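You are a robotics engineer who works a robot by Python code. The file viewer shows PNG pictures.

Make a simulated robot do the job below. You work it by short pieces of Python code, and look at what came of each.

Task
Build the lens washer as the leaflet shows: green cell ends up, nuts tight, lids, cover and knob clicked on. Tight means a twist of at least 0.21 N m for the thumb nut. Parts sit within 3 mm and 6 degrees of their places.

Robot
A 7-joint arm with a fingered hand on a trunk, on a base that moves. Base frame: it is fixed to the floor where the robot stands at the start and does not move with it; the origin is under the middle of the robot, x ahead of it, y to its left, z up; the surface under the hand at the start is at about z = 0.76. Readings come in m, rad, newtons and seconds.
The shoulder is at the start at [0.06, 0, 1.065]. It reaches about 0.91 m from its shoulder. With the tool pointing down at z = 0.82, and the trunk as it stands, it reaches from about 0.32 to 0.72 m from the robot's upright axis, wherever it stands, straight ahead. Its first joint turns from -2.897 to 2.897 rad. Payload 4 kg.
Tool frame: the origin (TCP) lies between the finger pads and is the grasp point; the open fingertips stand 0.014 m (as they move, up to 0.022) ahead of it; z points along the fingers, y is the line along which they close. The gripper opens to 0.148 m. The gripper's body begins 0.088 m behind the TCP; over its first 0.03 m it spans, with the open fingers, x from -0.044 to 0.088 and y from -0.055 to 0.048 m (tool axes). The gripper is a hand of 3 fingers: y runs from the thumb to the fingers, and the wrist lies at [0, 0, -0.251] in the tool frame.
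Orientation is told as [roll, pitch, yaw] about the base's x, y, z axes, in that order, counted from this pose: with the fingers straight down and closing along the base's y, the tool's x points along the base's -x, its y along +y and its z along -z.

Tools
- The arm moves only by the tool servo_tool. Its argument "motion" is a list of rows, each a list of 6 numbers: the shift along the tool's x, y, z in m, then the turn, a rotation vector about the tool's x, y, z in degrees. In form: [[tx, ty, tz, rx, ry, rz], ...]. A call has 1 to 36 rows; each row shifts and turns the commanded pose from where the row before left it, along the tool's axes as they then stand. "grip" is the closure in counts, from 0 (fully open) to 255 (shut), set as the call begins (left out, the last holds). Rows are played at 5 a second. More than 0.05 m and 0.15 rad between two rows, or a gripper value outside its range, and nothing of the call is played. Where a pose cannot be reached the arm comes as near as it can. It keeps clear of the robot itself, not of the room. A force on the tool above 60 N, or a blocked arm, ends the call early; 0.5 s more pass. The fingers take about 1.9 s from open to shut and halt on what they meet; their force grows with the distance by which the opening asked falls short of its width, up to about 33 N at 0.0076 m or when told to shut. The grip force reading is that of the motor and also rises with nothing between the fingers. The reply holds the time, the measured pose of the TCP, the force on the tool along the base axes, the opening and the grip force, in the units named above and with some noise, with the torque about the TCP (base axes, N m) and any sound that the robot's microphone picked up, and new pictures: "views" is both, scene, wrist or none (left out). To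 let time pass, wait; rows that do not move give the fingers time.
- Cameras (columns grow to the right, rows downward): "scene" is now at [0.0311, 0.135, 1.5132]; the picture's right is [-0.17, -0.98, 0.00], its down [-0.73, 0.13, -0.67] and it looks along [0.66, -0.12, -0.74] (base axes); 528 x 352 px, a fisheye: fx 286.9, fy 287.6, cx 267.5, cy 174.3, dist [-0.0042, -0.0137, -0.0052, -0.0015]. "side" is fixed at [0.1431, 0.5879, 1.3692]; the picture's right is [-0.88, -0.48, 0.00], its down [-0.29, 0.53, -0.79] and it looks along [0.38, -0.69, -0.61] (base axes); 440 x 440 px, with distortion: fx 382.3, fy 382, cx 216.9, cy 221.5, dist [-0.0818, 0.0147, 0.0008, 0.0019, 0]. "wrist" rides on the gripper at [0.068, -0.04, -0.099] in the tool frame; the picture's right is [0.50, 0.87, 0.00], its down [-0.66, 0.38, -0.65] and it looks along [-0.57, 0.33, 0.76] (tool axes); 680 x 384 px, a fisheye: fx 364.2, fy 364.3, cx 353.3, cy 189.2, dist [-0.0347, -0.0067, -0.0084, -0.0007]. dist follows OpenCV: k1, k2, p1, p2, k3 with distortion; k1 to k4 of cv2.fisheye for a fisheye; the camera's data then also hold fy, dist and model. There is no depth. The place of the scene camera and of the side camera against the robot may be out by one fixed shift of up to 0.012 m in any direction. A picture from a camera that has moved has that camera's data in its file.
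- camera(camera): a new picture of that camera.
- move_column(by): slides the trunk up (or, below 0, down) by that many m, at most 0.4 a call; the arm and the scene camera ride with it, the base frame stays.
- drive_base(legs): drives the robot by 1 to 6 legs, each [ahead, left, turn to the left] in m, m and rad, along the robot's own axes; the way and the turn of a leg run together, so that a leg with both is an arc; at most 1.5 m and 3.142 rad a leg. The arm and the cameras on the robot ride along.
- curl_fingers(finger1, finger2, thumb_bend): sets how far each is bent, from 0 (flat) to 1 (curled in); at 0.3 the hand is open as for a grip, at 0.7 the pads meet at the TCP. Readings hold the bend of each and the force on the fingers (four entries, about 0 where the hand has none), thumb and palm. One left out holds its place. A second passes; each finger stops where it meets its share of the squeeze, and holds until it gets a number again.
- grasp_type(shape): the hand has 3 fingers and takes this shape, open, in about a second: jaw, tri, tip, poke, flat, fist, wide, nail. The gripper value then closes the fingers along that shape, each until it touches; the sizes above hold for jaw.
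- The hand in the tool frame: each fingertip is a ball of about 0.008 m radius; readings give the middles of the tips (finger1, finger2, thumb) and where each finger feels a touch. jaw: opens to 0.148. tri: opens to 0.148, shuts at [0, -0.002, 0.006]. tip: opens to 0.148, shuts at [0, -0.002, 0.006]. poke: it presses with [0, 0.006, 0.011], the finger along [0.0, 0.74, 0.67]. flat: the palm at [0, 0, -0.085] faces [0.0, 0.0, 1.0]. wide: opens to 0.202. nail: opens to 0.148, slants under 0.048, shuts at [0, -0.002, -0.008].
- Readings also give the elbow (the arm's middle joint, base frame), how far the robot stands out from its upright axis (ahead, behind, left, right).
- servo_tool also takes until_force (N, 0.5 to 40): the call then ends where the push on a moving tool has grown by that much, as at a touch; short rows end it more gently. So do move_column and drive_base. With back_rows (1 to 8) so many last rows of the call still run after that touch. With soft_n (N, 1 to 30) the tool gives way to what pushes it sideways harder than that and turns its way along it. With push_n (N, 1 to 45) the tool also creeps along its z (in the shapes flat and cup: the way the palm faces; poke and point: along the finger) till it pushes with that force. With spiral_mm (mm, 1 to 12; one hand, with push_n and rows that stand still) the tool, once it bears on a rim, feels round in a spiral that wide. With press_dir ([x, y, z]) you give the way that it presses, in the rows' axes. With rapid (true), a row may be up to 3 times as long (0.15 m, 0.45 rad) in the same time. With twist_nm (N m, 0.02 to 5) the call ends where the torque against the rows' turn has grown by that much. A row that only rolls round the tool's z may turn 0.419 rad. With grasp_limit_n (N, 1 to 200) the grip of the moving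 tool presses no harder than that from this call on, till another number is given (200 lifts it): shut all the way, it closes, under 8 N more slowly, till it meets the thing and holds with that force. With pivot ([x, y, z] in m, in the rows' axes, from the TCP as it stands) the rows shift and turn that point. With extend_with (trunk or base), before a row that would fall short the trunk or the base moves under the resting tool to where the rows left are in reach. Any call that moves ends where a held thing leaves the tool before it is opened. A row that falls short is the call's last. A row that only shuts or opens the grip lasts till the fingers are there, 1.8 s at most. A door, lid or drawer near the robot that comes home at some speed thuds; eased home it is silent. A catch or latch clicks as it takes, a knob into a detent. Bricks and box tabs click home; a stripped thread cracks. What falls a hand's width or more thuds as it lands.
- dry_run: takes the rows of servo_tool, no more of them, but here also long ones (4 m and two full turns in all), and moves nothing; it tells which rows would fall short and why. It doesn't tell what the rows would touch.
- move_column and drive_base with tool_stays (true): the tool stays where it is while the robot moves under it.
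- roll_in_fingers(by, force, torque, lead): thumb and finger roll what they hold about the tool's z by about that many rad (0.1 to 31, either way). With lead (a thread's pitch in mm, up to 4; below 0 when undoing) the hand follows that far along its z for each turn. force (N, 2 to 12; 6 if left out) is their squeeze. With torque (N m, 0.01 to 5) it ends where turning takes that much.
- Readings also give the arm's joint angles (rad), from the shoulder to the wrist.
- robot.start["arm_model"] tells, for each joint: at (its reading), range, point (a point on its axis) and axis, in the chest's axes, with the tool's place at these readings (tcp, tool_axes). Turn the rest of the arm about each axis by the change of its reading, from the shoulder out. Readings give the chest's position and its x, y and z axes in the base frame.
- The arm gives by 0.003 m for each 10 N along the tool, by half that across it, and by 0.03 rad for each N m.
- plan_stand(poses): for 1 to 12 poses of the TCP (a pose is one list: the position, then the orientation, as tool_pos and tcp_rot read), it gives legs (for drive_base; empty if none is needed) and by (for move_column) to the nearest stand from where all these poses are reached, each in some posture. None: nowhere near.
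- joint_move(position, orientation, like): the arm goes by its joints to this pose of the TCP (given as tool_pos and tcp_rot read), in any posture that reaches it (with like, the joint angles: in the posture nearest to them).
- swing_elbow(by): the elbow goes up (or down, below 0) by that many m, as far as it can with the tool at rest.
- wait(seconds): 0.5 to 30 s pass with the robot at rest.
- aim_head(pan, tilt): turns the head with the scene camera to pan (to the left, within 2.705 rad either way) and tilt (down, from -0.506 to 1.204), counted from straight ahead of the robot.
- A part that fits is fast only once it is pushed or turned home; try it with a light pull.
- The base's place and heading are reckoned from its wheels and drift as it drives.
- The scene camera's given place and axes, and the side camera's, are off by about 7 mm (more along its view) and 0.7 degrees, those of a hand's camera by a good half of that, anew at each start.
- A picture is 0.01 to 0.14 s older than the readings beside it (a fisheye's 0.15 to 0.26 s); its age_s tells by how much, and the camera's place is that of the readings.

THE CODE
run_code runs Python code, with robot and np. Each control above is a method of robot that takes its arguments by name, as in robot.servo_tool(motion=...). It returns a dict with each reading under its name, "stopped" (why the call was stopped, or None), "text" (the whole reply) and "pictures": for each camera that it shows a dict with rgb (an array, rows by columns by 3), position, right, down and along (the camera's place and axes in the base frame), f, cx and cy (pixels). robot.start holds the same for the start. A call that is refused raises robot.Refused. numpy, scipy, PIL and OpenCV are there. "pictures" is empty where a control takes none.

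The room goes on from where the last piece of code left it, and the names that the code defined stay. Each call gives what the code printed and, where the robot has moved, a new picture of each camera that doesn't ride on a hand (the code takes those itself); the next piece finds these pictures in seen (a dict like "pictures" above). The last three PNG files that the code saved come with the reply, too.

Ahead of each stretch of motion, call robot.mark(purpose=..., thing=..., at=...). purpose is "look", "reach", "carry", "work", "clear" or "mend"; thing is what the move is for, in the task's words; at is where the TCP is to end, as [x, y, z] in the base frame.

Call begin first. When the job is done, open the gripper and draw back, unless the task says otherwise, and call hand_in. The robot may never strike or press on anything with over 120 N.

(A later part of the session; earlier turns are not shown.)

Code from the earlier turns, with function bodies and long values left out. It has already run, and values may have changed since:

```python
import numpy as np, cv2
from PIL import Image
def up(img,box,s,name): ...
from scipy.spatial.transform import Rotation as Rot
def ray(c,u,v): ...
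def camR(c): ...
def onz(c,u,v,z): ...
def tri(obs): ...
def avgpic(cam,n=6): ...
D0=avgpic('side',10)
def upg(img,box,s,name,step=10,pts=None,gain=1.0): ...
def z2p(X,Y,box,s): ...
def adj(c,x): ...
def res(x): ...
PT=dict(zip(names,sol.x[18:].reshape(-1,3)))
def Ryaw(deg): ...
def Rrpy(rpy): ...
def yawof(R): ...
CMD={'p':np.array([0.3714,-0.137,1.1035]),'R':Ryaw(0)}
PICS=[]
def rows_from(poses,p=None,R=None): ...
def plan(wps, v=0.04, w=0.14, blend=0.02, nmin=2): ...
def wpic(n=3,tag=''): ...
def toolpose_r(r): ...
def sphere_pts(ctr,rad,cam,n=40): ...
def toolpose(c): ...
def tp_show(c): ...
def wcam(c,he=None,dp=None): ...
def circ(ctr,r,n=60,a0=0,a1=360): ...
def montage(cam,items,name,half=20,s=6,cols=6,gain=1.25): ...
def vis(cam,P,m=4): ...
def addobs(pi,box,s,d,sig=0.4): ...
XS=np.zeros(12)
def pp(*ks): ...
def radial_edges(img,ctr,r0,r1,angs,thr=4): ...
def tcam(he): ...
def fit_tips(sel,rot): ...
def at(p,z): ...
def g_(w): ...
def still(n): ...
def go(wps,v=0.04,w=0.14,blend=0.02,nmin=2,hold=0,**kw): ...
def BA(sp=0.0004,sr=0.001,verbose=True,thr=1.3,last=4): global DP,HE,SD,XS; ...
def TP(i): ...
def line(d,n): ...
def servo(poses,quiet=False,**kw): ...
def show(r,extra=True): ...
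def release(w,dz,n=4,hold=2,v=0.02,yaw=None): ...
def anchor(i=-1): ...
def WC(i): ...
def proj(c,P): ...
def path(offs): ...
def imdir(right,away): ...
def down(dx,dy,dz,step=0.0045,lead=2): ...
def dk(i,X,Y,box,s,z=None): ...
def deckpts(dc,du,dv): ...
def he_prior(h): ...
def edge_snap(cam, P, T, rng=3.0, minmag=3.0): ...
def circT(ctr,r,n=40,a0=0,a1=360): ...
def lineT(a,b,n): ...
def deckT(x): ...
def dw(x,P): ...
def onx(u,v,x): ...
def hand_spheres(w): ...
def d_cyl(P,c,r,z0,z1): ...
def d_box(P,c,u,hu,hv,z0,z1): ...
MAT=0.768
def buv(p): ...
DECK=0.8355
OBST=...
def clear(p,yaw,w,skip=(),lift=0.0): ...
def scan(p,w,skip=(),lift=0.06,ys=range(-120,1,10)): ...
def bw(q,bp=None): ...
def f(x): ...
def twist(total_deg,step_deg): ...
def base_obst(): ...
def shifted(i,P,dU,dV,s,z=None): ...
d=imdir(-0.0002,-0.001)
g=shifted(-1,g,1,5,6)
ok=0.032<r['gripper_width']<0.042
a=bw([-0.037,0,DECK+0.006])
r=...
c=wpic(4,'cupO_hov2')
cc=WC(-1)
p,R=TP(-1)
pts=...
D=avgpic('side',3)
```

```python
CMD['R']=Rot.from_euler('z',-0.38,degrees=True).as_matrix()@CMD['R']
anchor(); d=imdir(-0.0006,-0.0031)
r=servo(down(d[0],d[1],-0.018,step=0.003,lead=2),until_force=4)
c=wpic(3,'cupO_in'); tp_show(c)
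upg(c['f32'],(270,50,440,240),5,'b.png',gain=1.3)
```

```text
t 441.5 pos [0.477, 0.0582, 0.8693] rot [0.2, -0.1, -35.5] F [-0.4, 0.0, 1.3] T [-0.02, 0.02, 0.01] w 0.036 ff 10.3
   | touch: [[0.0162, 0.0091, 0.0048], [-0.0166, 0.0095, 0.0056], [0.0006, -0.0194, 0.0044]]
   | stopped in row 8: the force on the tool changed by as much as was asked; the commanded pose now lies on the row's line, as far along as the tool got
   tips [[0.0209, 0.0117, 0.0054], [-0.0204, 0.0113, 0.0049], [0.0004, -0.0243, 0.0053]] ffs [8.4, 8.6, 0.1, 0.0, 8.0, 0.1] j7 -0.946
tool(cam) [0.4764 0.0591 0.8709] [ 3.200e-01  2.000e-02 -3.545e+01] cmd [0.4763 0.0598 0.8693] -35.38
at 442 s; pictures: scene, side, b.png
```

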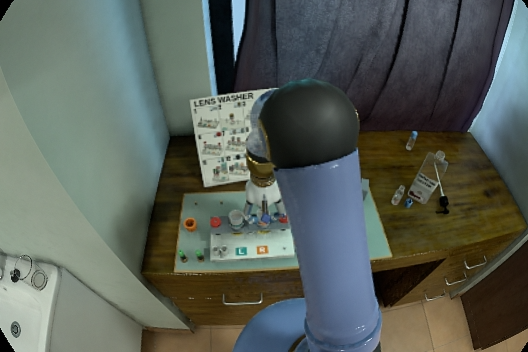

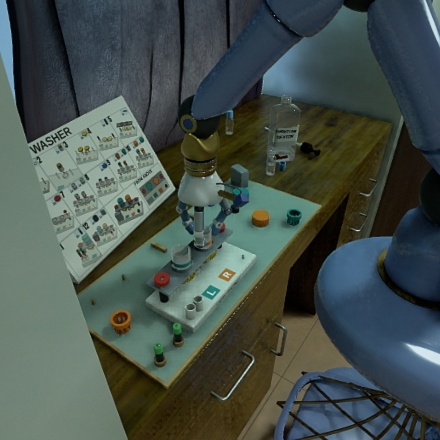

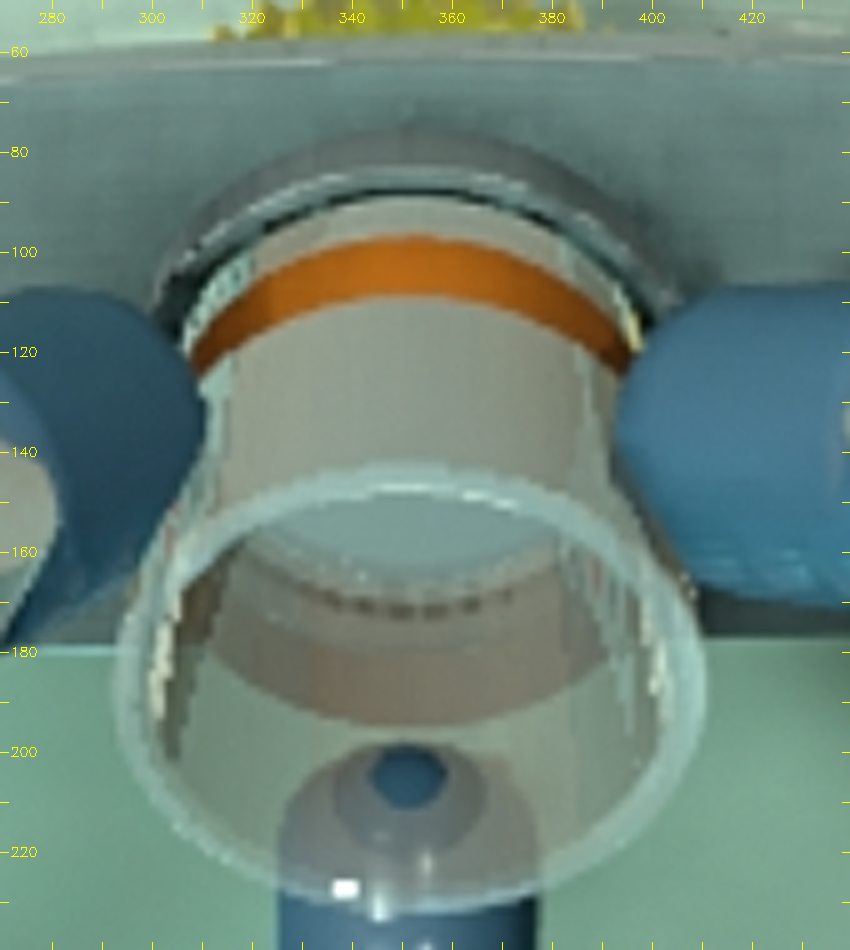

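```python
r=servo(down(0,0,-0.006,step=0.0015,lead=0),until_force=5)
c=wpic(3,'cupO_in2'); tp_show(c)
upg(c['f32'],(270,50,440,240),5,'b.png',gain=1.3)
```

```text
t 442.7 pos [0.477, 0.0584, 0.869] rot [0.2, -0.1, -35.5] F [-0.5, -0.9, 2.4] T [-0.04, 0.05, 0.0] w 0.0364 ff 9.4
   | touch: [[0.0155, 0.0094, 0.0054], [-0.016, 0.0087, 0.0049], [0.0003, -0.0191, 0.0041]]
   | stopped in row 3: the force on the tool changed by as much as was asked; the commanded pose now lies on the row's line, as far along as the tool got
   tips [[0.0209, 0.0117, 0.0054], [-0.0204, 0.0113, 0.0049], [0.0004, -0.0243, 0.0053]] ffs [8.4, 8.7, 0.0, 0.0, 8.3, 0.0] j7 -0.944
tool(cam) [0.4765 0.0592 0.8706] [ 3.100e-01  1.000e-02 -3.546e+01] cmd [0.4763 0.0598 0.869 ] -35.38
at 443 s; pictures: scene, side, b.png
```

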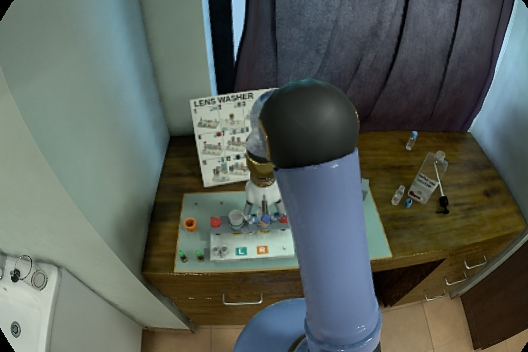

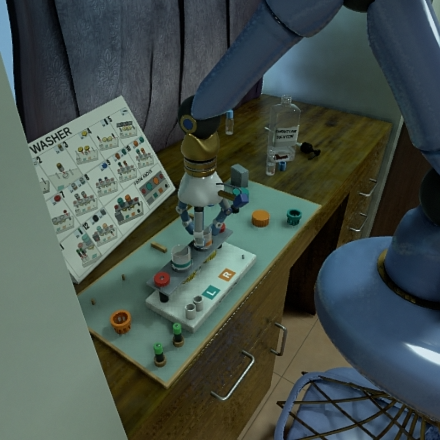

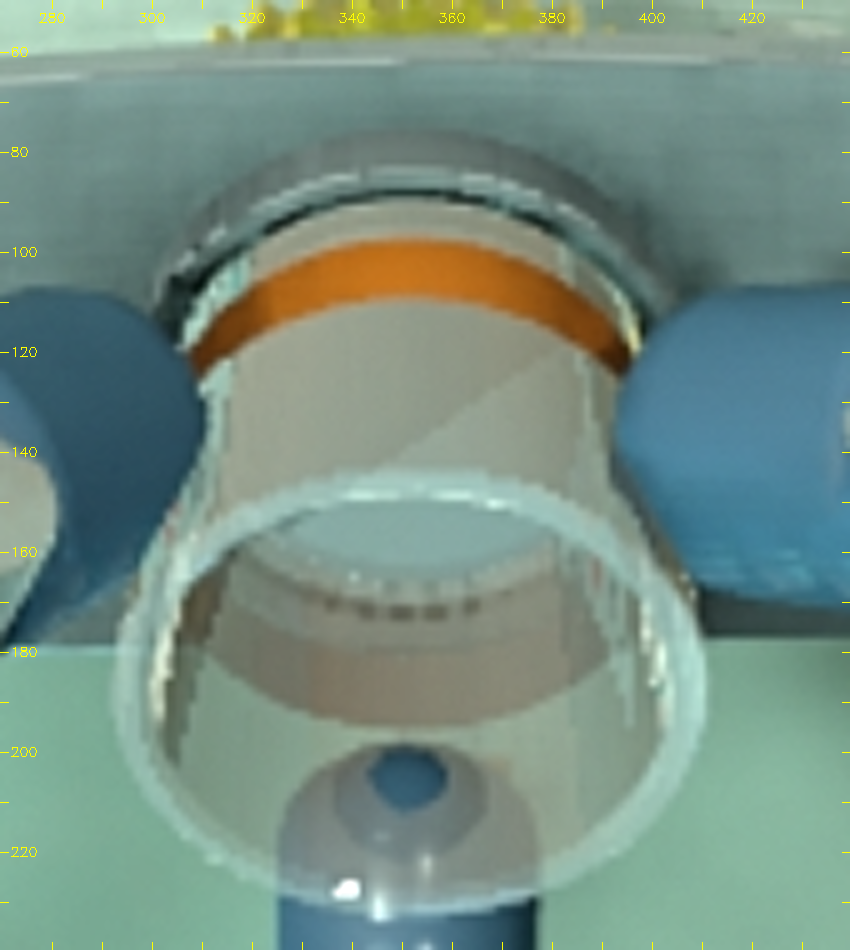

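```python
OBST['cupO']=('c',bw([-0.037,0,0]),0.0195,DECK,DECK+0.040)
robot.mark(purpose='clear',thing='orange cup',at=[0.476,0.06,0.905])
r=servo(path([(0,0,z) for z in (0,0,0,0.005,0.018,0.035,0.035,0.035)]),grip=g_(0.048))
c=wpic(4,'cups'); tp_show(c)
cc=WC(-1)
cL=bw([0.037,0.0005,DECK+0.040]); cR=bw([-0.037,0.0015,DECK+0.040])
pts=np.vstack([proj(cc,circ(cL,0.0193,40)),proj(cc,circ(cR,0.0193,40)),proj(cc,circ(at(cL,DECK+0.006),0.0228,40)),proj(cc,circ(at(cR,DECK+0.006),0.0228,40))])
upg(c['f32'],(270,30,600,230),4,'b.png',gain=1.3,pts=pts)
D=avgpic('side',6); upg(D['f32'],(155,215,235,285),12,'c.png',gain=1.3)
```

```text
t 445.2 pos [0.4772, 0.0586, 0.9049] rot [0.3, -0.1, -35.5] F [-0.2, 0.1, -0.7] T [-0.03, -0.01, -0.01] w 0.0459 ff 0.0
   | mean force: [-0.55, -0.33, 0.1]
   tips [[0.0288, 0.0164, 0.0062], [-0.0277, 0.0163, 0.0064], [0.0005, -0.0307, 0.0057]] ffs [0.0, 0.0, 0.0, 0.0, 0.0, 0.1] j7 -0.922
tool(cam) [0.4755 0.0599 0.9059] [  0.27  -0.11 -35.41] cmd [0.4763 0.0598 0.904 ] -35.38
at 445 s; pictures: scene, side, b.png, c.png
```

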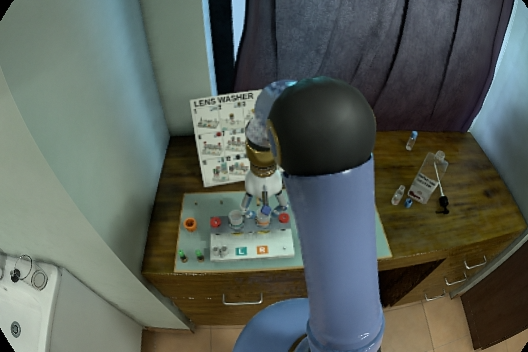

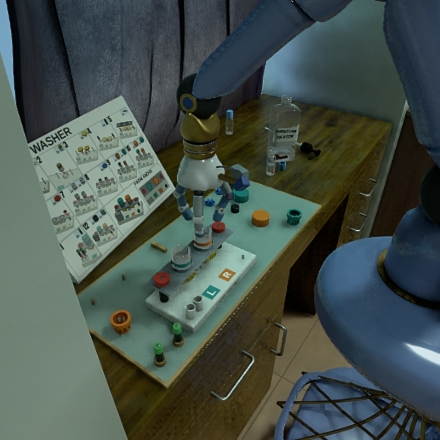

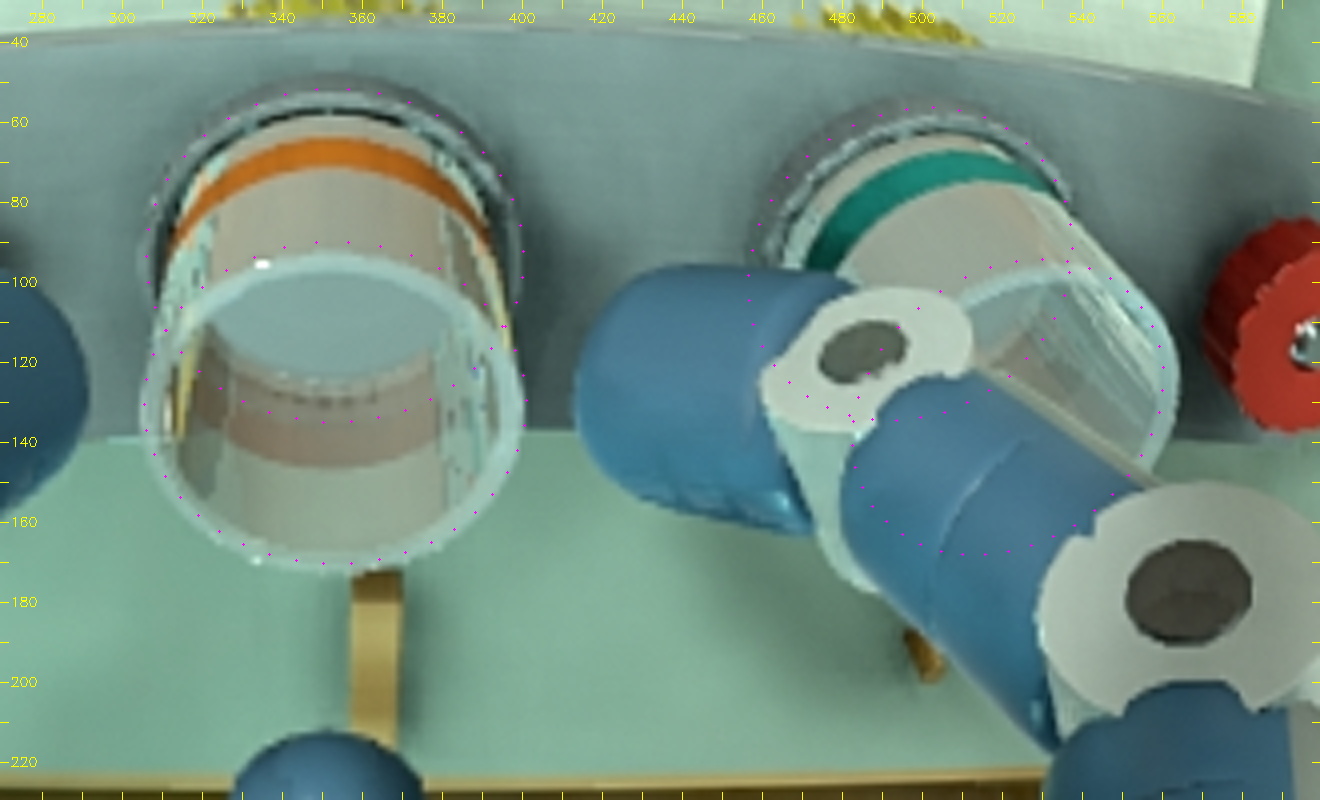

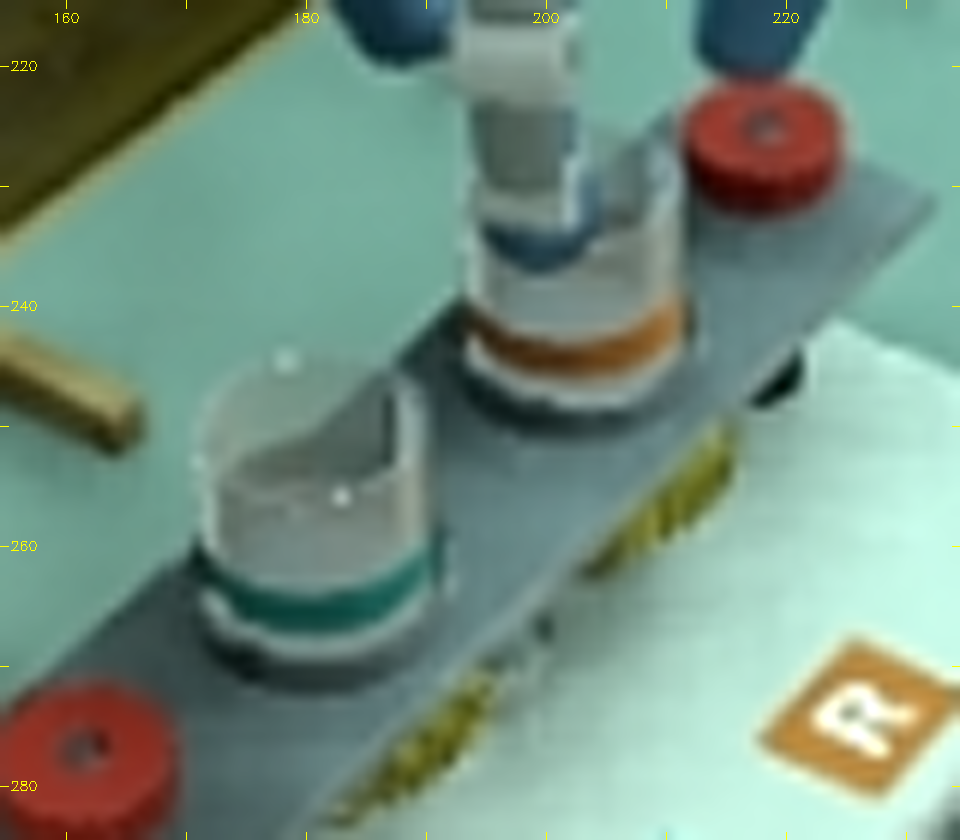

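```python
robot.mark(purpose='mend',thing='orange cup',at=[0.477,0.0598,0.868])
g=shifted(-1,cR,-2,10,4,DECK+0.042); print(g)
r=go([((CMD['p'][0]+0.0008,CMD['p'][1],0.871),yawof(CMD['R']))],v=0.012,hold=1)
r=servo(still(3),grip=g_(0.025),grasp_limit_n=11)
r=servo(twist(24,3)+[(CMD['p'].copy(),Ryaw(yawof(CMD['R'])-24))]*2,push_n=6)
c=wpic(3,'cupO_in3'); tp_show(c)
upg(c['f32'],(270,50,440,240),5,'b.png',gain=1.3)
D=avgpic('side',6); upg(D['f32'],(155,215,235,285),12,'c.png',gain=1.3)
```

```text
[0.47650158 0.06053075 0.8775    ]
t 446.7 pos [0.4769, 0.0583, 0.8707] rot [0.2, -0.1, -35.5] F [0.4, 0.6, 0.2] T [0.01, -0.01, 0.04] w 0.0459 ff 0.1
   tips [[0.0288, 0.0164, 0.0062], [-0.0277, 0.0163, 0.0064], [0.0005, -0.0307, 0.0057]] ffs [0.0, 0.0, 0.0, 0.0, 0.0, 0.0] j7 -0.937
t 448.1 pos [0.4768, 0.0582, 0.8706] rot [0.2, -0.1, -35.5] F [0.0, -0.3, -0.2] T [-0.03, 0.04, 0.0] w 0.0313 ff 10.6
   | mean force: [-0.53, -0.07, -0.09]
   | touch: [[0.0165, 0.0096, 0.0058], [-0.0158, 0.0091, 0.0053], [0.0002, -0.0167, 0.0063]]
   tips [[0.0213, 0.0123, 0.0068], [-0.0212, 0.0121, 0.0055], [-0.0001, -0.0228, 0.0063]] ffs [11.0, 10.1, 0.0, 0.1, 11.6, 0.1] j7 -0.937
t 450.3 pos [0.4751, 0.0586, 0.8688] rot [0.3, 0.1, -59.4] F [-1.2, 0.3, 6.4] T [0.01, -0.02, 0.03] w 0.0319 ff 10.9
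   | mean force: [-1.54, 0.18, 6.22]
   | touch: [[0.0165, 0.0098, 0.0054], [-0.0157, 0.0102, 0.0042], [0.0002, -0.0181, 0.0063]]
   tips [[0.0207, 0.0121, 0.0045], [-0.0201, 0.0119, 0.0052], [-0.0001, -0.0228, 0.0063]] ffs [12.1, 11.6, 0.1, 0.1, 11.9, 0.0] j7 -0.585
tool(cam) [0.4754 0.0594 0.8687] [  0.35   0.07 -59.27] cmd [0.4751 0.0586 0.8688] -59.38
at 450 s; pictures: scene, side, b.png, c.png
```

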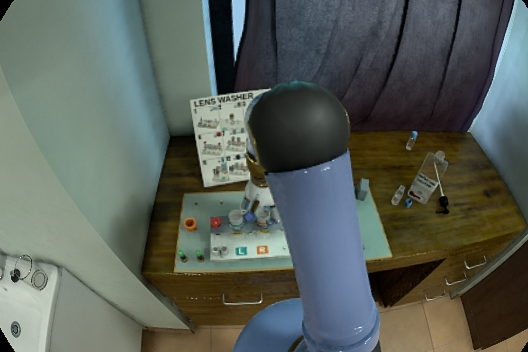

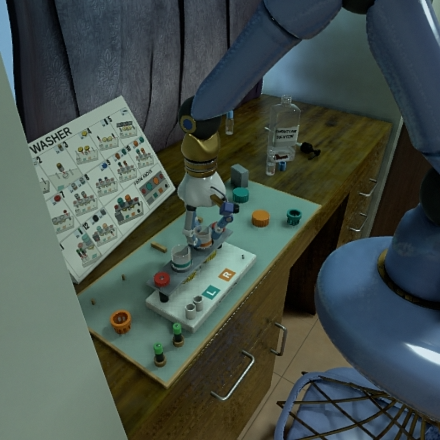

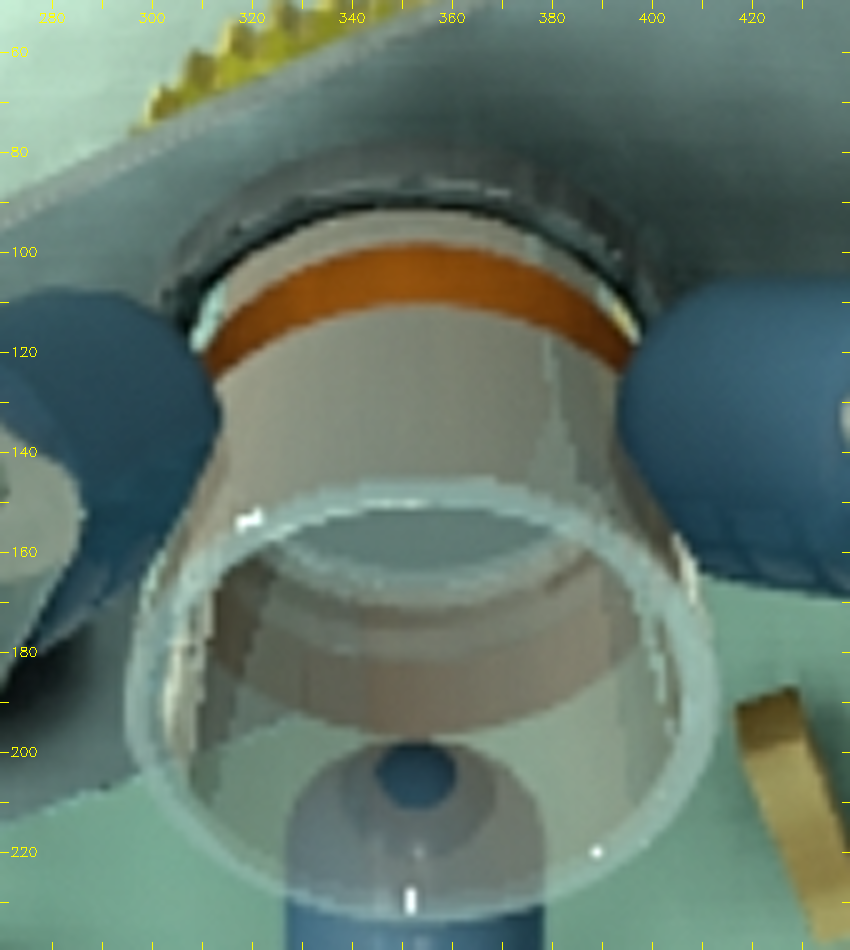

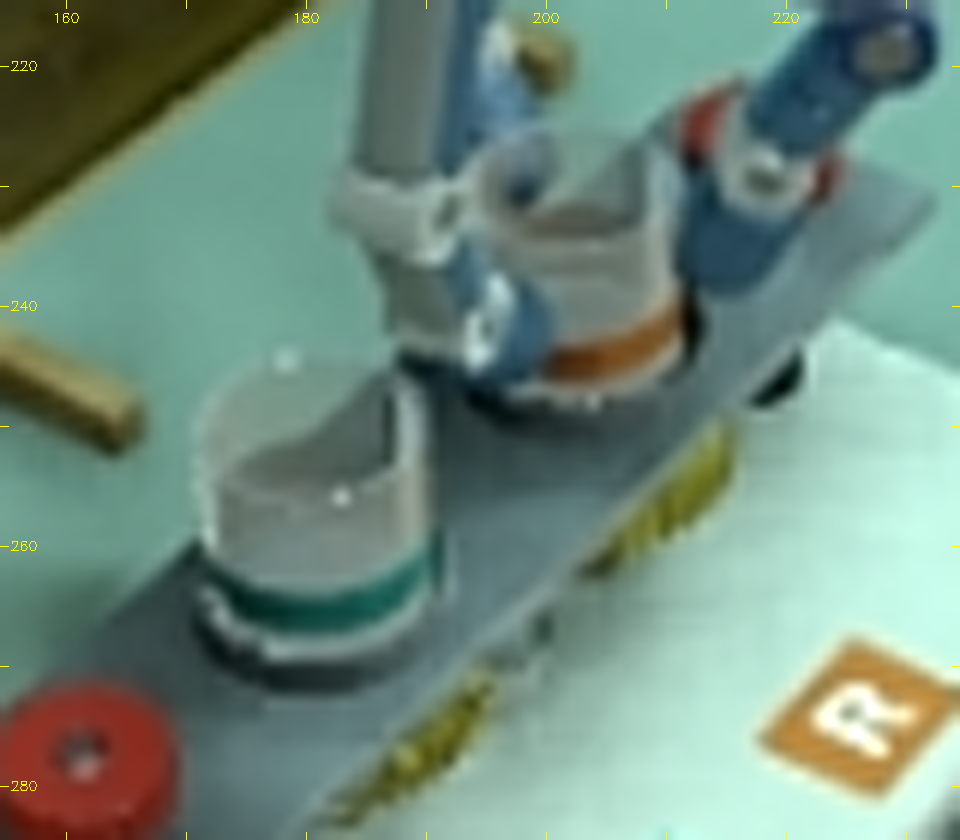

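```python
DC=adj(D0,XS[6:]); img=D['f32']
def colprof(img,u0,u1,v0,v1,fn): return fn(img[v0:v1,u0:u1+1]).mean(1)
for nm,s_,fn in(('teal',1,lambda a:a[...,1]-a[...,0]),('orange',-1,lambda a:a[...,0]-a[...,2])):
    c0=bw([s_*0.037,0.0012,DECK+0.0145]); q=proj(DC,circ(c0,0.0193,360)); k=q[:,1].argmax(); u,v=q[k]
    U=int(round(u))+(1 if nm=='orange' else 0); V=int(round(v))
    pr=colprof(img,U-1,U+1,V-3,V+5,fn); w=np.clip(pr-max(pr[0],pr[-1],0),0,None)
    print(nm,'pred',np.round([u,v],2),'obs',round((w*np.arange(V-3,V+5)).sum()/w.sum(),2),np.round(pr))
# band heights on a cup standing on the mat
i=[k for k,q in enumerate(PICS) if q['tag']=='cupO_hover'][0]; cc=WC(i); g0=shifted(i,at(PT['cupO'],0.808),1,5,6)
for z in (0,0.008,0.010,0.012,0.016,0.018,0.02): print(z,proj(cc,circ(at(g0,MAT+z),0.0193,360))[:,1].min().round(1),end='; ')
print('obs',[round(z2p(0,y,(280,30),6)[1],1) for y in(187,231,275)])
```

```text
teal pred [179.47 266.53] obs 265.77 [28. 36. 38. 31. 23. 17. 13. 11.]
orange pred [201.65 245.76] obs 244.87 [ 20.  42.  49.  33.  12.  -3.  -8. -10.]
0 60.6; 0.008 66.5; 0.01 68.0; 0.012 69.6; 0.016 72.9; 0.018 74.6; 0.02 76.4; obs [60.8, 68.1, 75.4]
at 450 s; pictures: none, as the robot has not moved
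```

```python
ims=[]
for tag,k,box in(('motor_lo','impA',(52,80,108,140)),('spA_hover','impB',(185,92,245,152)),('nutR_hover','impB',(570,105,630,165))):
    i=[j for j,q in enumerate(PICS) if q['tag']==tag][0]; cc=WC(i); g=PT[k]
    pts=np.vstack([proj(cc,circ(at(g,MAT),0.013,50)),proj(cc,circ(g,0.012,24)),proj(cc,g)[None]])
    ims.append(upg(cc['f32'],box,9,None,gain=1.6,pts=pts))
Image.fromarray(np.hstack(ims)).save('a.png')
ims=[]
for tag,k,box in(('gearA_hover','baskO',(490,15,600,125)),('motor_hover','baskO',(590,110,680,220)),('nutR_hov2','baskT',(0,0,100,110))):
    i=[j for j,q in enumerate(PICS) if q['tag']==tag][0]; cc=WC(i); g=PT[k]
    pts=np.vstack([proj(cc,circ(at(g,MAT),0.0155,40)),proj(cc,circ(g,0.0193,40)),proj(cc,circ(g-[0,0,0.01],0.0193,20)),proj(cc,circ(g,0.0135,20))])
    ims.append(upg(cc['f32'],box,5,None,gain=1.5,pts=pts))
Image.fromarray(np.hstack(ims)).save('b.png')
pp('impA','impB','baskO','baskT','lidO','lidT')
```

```text
impA [ 0.5906 -0.1648  0.7795] [0.6 0.5 0.6]
impB [ 0.5938 -0.2287  0.7794] [0.7 0.6 0.7]
baskO [0.5255 0.2771 0.7985] [0.5 0.5 0.6]
baskT [ 0.3615 -0.1976  0.7985] [0.9 1.3 0.7]
lidO [ 0.4353 -0.1566  0.791 ] [0.6 0.5 0.7]
lidT [ 0.5279 -0.2286  0.7911] [0.6 0.5 0.7]
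at 450 s; pictures: a.png, b.png
```

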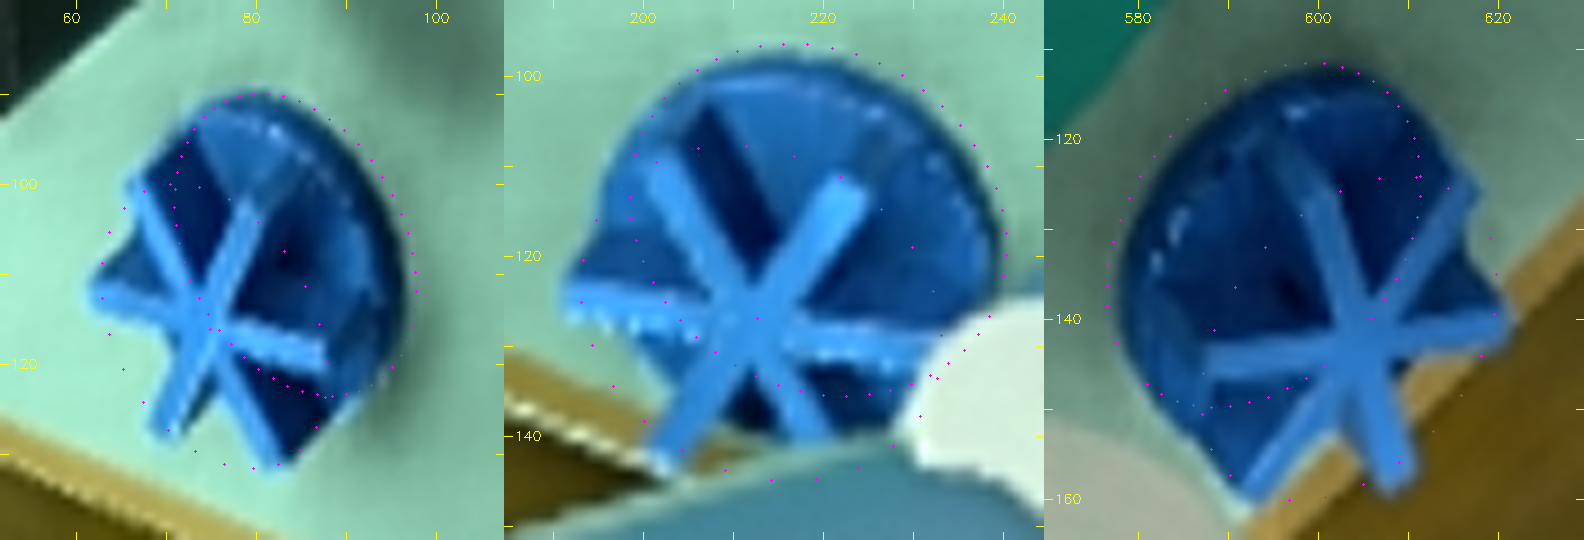

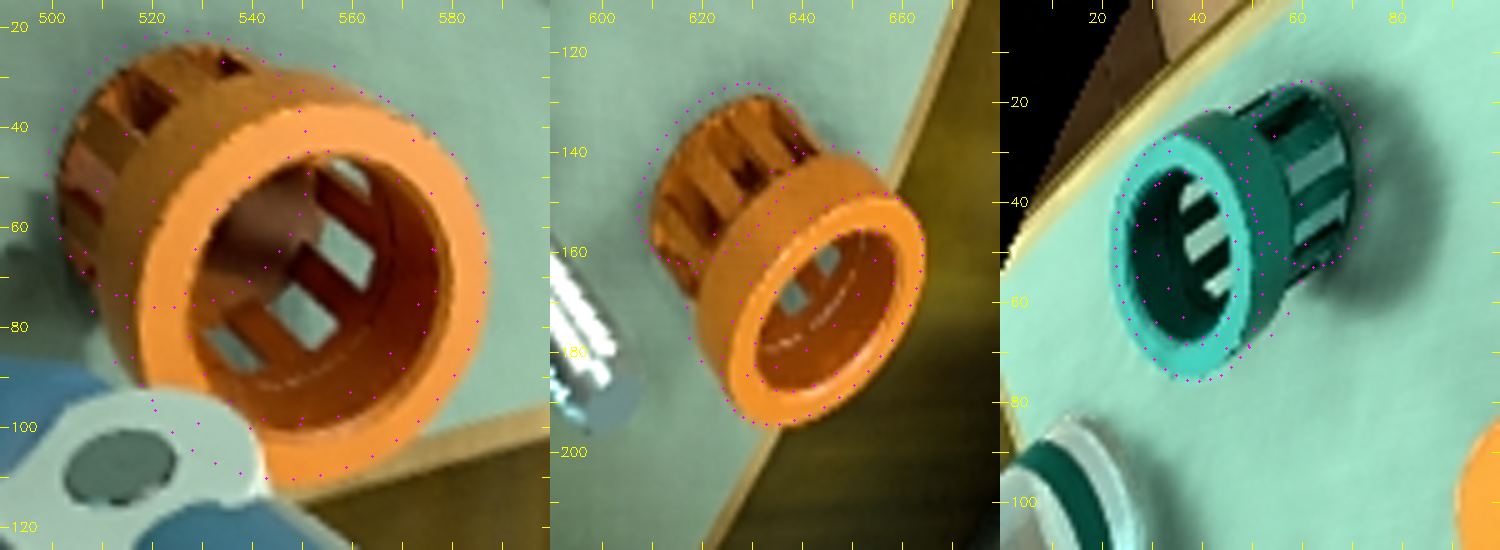

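```python
def vane_az(tag,k,box,s,ends):
    i=[j for j,q in enumerate(PICS) if q['tag']==tag][0]; cc=WC(i); P=np.array([onz(cc,*z2p(*e,box,s),PT[k][2]) for e in ends])
    d=P-PT[k]; a=np.arctan2(d[:,1],d[:,0]); return np.degrees(np.angle(np.exp(6j*a).mean())/6)%60,np.round(np.hypot(d[:,0],d[:,1]),4)
vA=vane_az('motor_lo','impA',(52,80),9,[(92,293),(325,355),(135,183),(290,462),(250,205),(160,432)])
vB=vane_az('nutR_hover','impB',(570,105),9,[(163,362),(468,320),(420,185),(350,488),(195,495),(262,200)]); print(vA,vB)
# finger azimuth = yaw+30 (mod 120) should lie midway between vanes: yaw = vane (mod 60)
yA=(vA[0]+90)%60-90; yB=(vB[0]+90)%60-90; print(yA,yB)
g=PT['impA']; print(clear(at(g,0.784),yA,0.036,('impA',),0.05),clear(at(PT['impB'],0.784),yB,0.036,('impB','impA'),0.05))
robot.mark(purpose='clear',thing='orange cup',at=[0.4755,0.059,0.905])
CMD['p']=np.array([0.4756,0.0594,0.867])
r=servo(path([(0,0,z) for z in (0.002,0.002,0.002,0.007,0.02,0.037)]),grip=g_(0.046))
robot.mark(purpose='reach',thing='impeller',at=[float(g[0]),float(g[1]),0.784])
r=go([((0.49,0.035,0.91),-59),((g[0]-0.008,g[1]+0.015,0.875),yA),((g[0],g[1],0.815),yA)],v=0.04,blend=0.03,hold=3,grip=g_(0.036))
c=wpic(4,'impA_hover'); tp_show(c)
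cc=WC(-1)
pts=np.vstack([proj(cc,circ(g,0.012,24)),proj(cc,circ(at(g,MAT),0.013,40)),proj(cc,g)[None]]+[proj(cc,PT[k])[None] for k in('baskT','knob','lidO','lidT','cov1','cov2','cov3','cov4','impB')])
upg(c['f32'],(0,0,680,384),2,'a.png',gain=1.2,pts=pts,step=20)
upg(c['f32'],(300,70,410,180),7,'b.png',gain=1.4,pts=pts)
```

```text
(np.float64(32.35418735399044), array([0.0131, 0.012 , 0.0129, 0.0123, 0.0128, 0.0129])) (np.float64(40.67296820488126), array([0.0118, 0.0138, 0.0127, 0.0139, 0.0127, 0.0127]))
-87.64581264600956 -79.32703179511873
(np.float64(18.2), 'impB') (np.float64(-0.5), 'lidT')
t 451.9 pos [0.4767, 0.0585, 0.9046] rot [0.3, 0.1, -59.4] F [0.3, 0.9, 0.1] T [0.02, 0.03, -0.01] w 0.0454 ff 0.1
   tips [[0.0268, 0.0158, 0.0066], [-0.026, 0.0151, 0.0055], [0.0002, -0.0312, 0.0063]] ffs [0.0, 0.0, 0.1, 0.1, 0.1, 0.0] j7 -0.555
t 454.6 pos [0.5921, -0.1651, 0.8161] rot [0.1, 0.3, -87.6] F [0.2, 0.2, -0.4] T [0.0, -0.01, 0.02] w 0.0363 ff 0.1
   | mean force: [0.2, -0.26, -0.15]
   tips [[0.0227, 0.013, 0.0058], [-0.0217, 0.0131, 0.006], [0.0001, -0.0262, 0.0055]] ffs [0.0, 0.0, 0.1, 0.0, 0.0, 0.0] j7 -0.595
tool(cam) [ 0.5911 -0.1638  0.8175] [ 7.000e-02  4.000e-01 -8.753e+01] cmd [ 0.5906 -0.1648  0.815 ] -87.65
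at 455 s; pictures: scene, side, a.png, b.png
```

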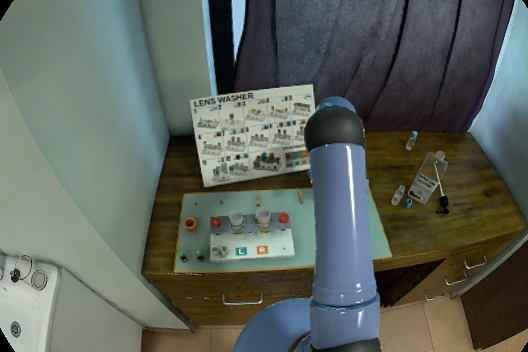

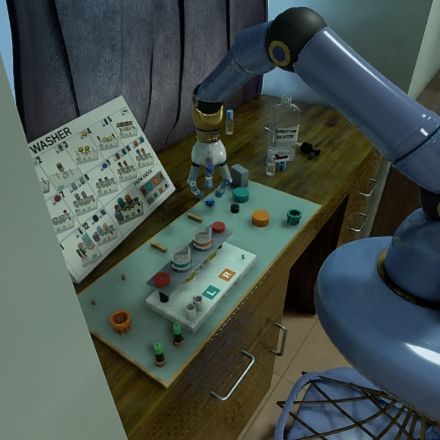

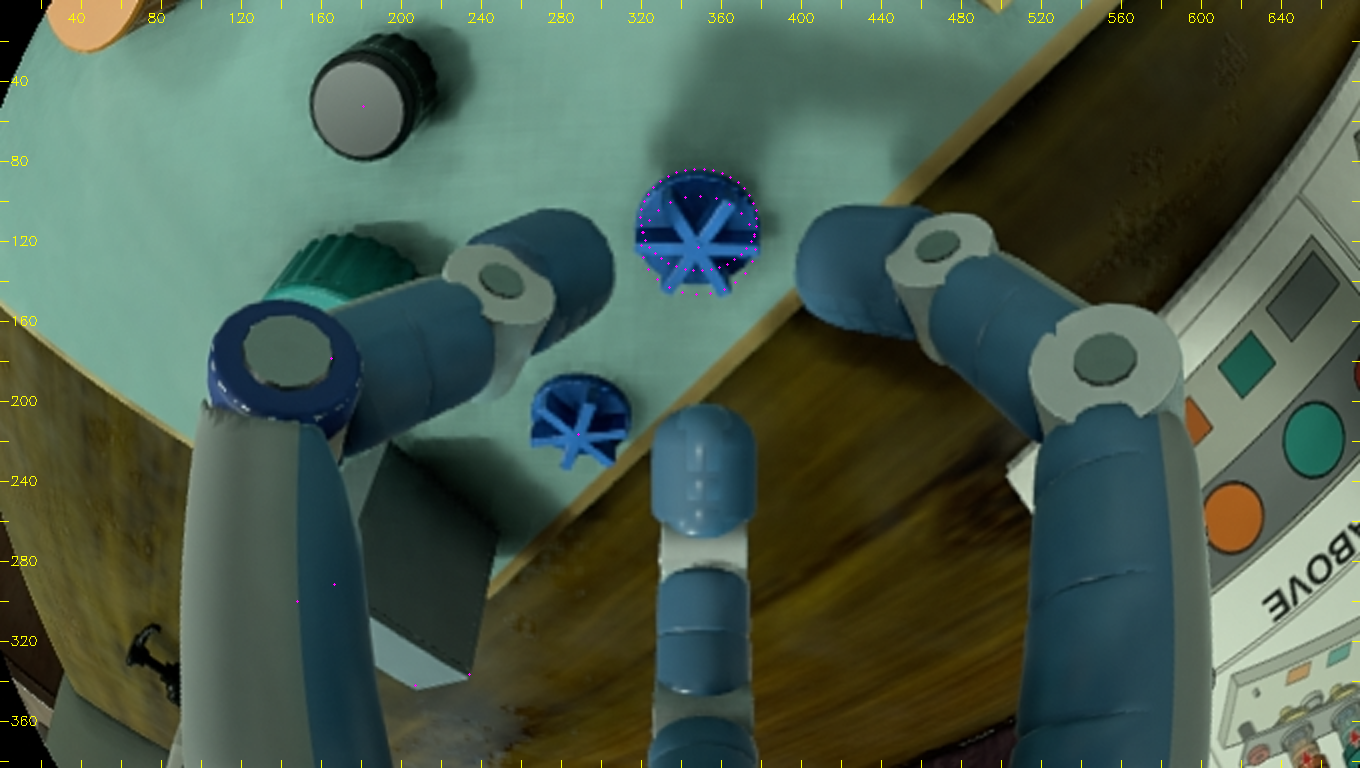

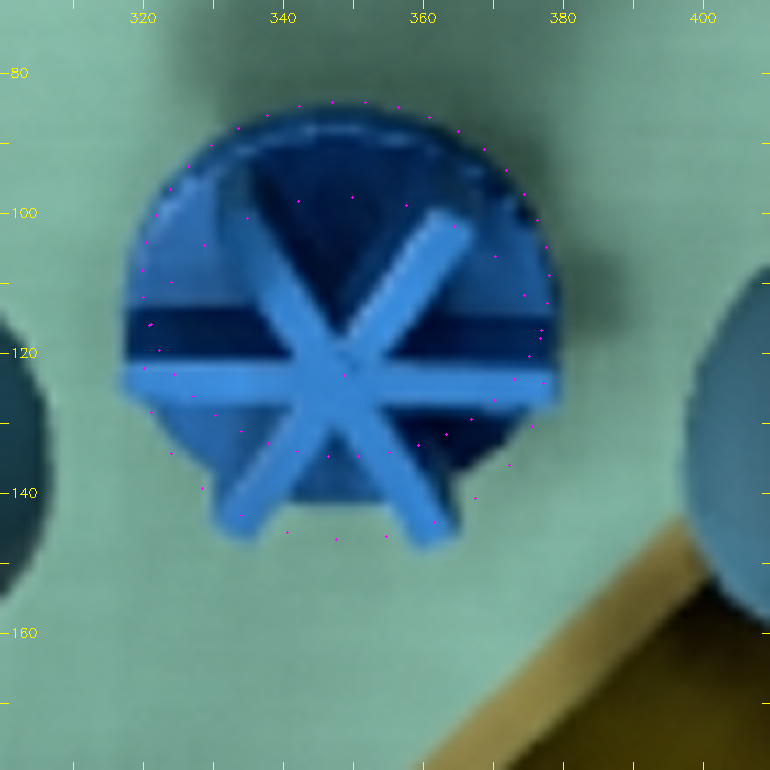

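```python
g=shifted(-1,PT['impA'],-5,9,7); anchor()
r=go([((g[0],g[1],0.80),yA),((g[0],g[1],0.7835),yA)],v=0.006,blend=0.006,hold=1,until_force=3)
r=servo(still(4),grip=g_(0.008),grasp_limit_n=5)
c=wpic(3,'impA_grip'); tp_show(c)
cc=WC(-1); p,R=TP(-1)
pts=np.vstack([proj(cc,circ(at(p,g[2]),0.0132,24)),proj(cc,circ(at(p,MAT),0.0138,40)),proj(cc,at(p,g[2]))[None]])
upg(c['f32'],(280,90,430,230),6,'b.png',gain=1.4,pts=pts)
```

```text
t 456.9 pos [0.5914, -0.1676, 0.784] rot [0.1, 0.3, -87.5] F [-0.2, -0.8, 1.6] T [-0.01, 0.0, -0.01] w 0.0363 ff 0.1
   | touch: [[0.0215, 0.0146, 0.015], [-0.0233, 0.0108, 0.0156], -]
   | stopped in row 8: the force on the tool changed by as much as was asked; the commanded pose now lies on the row's line, as far along as the tool got
   tips [[0.0227, 0.013, 0.0058], [-0.0217, 0.0131, 0.006], [0.0001, -0.0262, 0.0055]] ffs [0.4, 0.6, 0.1, 0.0, 0.0, 0.0] j7 -0.604
t 458.2 pos [0.5916, -0.1668, 0.7851] rot [0.1, 0.3, -87.5] F [0.8, 0.3, 2.8] T [0.03, -0.03, -0.01] w 0.0174 ff 5.0
   | mean force: [0.28, 0.78, 2.59]
   | touch: [[0.0115, 0.0076, 0.0105], [-0.0108, 0.0059, 0.0085], [-0.0016, -0.0123, 0.0068]]
   tips [[0.0143, 0.0083, 0.0052], [-0.0145, 0.0076, 0.0051], [0.0001, -0.016, 0.0064]] ffs [5.8, 4.9, 0.0, 0.0, 4.3, 0.0] j7 -0.606
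tool(cam) [ 0.5906 -0.1655  0.7847] [  0.12   0.34 -87.49] cmd [ 0.5907 -0.1655  0.784 ] -87.65
at 458 s; pictures: scene, side, b.png
```

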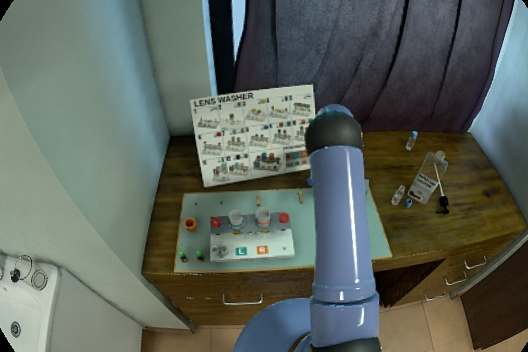

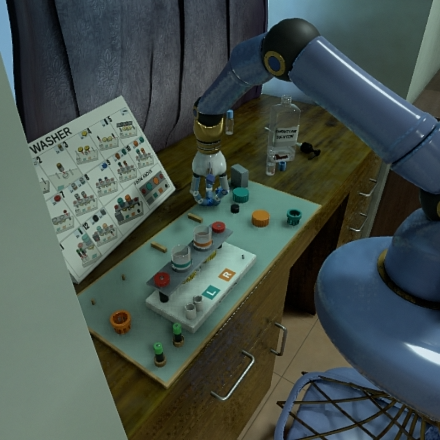

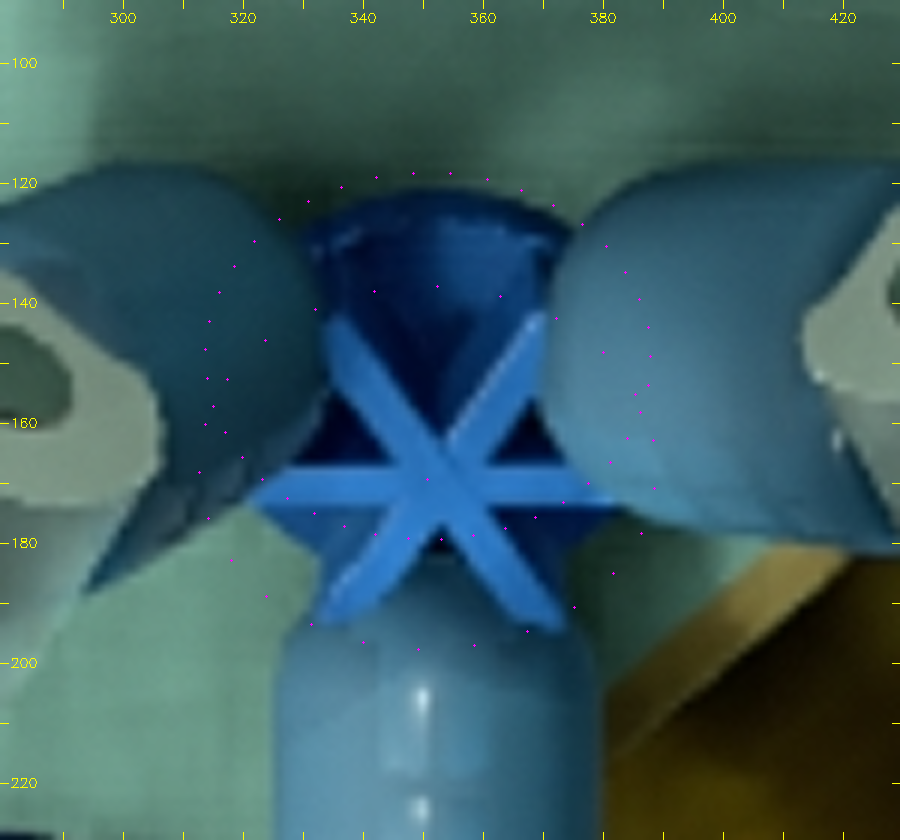

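```python
del OBST['impA']
cupR=np.array([0.4763,0.0603,DECK+0.040]); cupL=np.array([0.4815,0.1343,DECK+0.040])
robot.mark(purpose='carry',thing='impeller',at=[float(cupR[0]),float(cupR[1]),0.892])
p=CMD['p'].copy()
ps=path([(0,0,0.004),(0,0,0.012)]); CMD_s=CMD['p'].copy(); CMD['p']=ps[-1][0].copy()
ps+=plan([((p[0]-0.01,p[1]+0.02,0.915),yA),((cupR[0],cupR[1],0.92),yA),((cupR[0],cupR[1],0.899),yA)],v=0.03,blend=0.035); CMD['p']=CMD_s
r=servo(ps+[ps[-1]]*3)
c=wpic(4,'impA_hov2'); tp_show(c)
cc=WC(-1); p,R=TP(-1)
pts=np.vstack([proj(cc,circ(cupR,0.0193,40)),proj(cc,circ(at(cupR,DECK+0.006),0.0228,40)),proj(cc,circ(p+R@[0,0,0.0155],0.0138,24)),proj(cc,p+R@[0,0,0.004])[None]])
upg(c['f32'],(270,40,440,230),6,'b.png',gain=1.3,pts=pts)
D=avgpic('side',3); upg(D['f32'],(160,185,240,265),9,'c.png',gain=1.3)
```

```text
t 462.1 pos [0.476, 0.0568, 0.9013] rot [0.1, 0.3, -87.5] F [-0.7, -0.7, -0.3] T [0.02, 0.02, 0.0] w 0.0172 ff 4.6
   | mean force: [0.12, 0.12, -0.68]
   | touch: [[0.0115, 0.0053, 0.0068], [-0.0119, 0.0046, 0.007], [-0.0013, -0.0116, 0.0064]]
   tips [[0.0131, 0.0081, 0.0063], [-0.0145, 0.0076, 0.0051], [0.0003, -0.0149, 0.005]] ffs [3.0, 5.2, 0.0, 0.0, 6.1, 0.0] j7 -0.126
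tool(cam) [0.4759 0.0582 0.9014] [ 8.000e-02  3.300e-01 -8.757e+01] cmd [0.4763 0.0603 0.899 ] -87.65
at 462 s; pictures: scene, side, b.png, c.png
```

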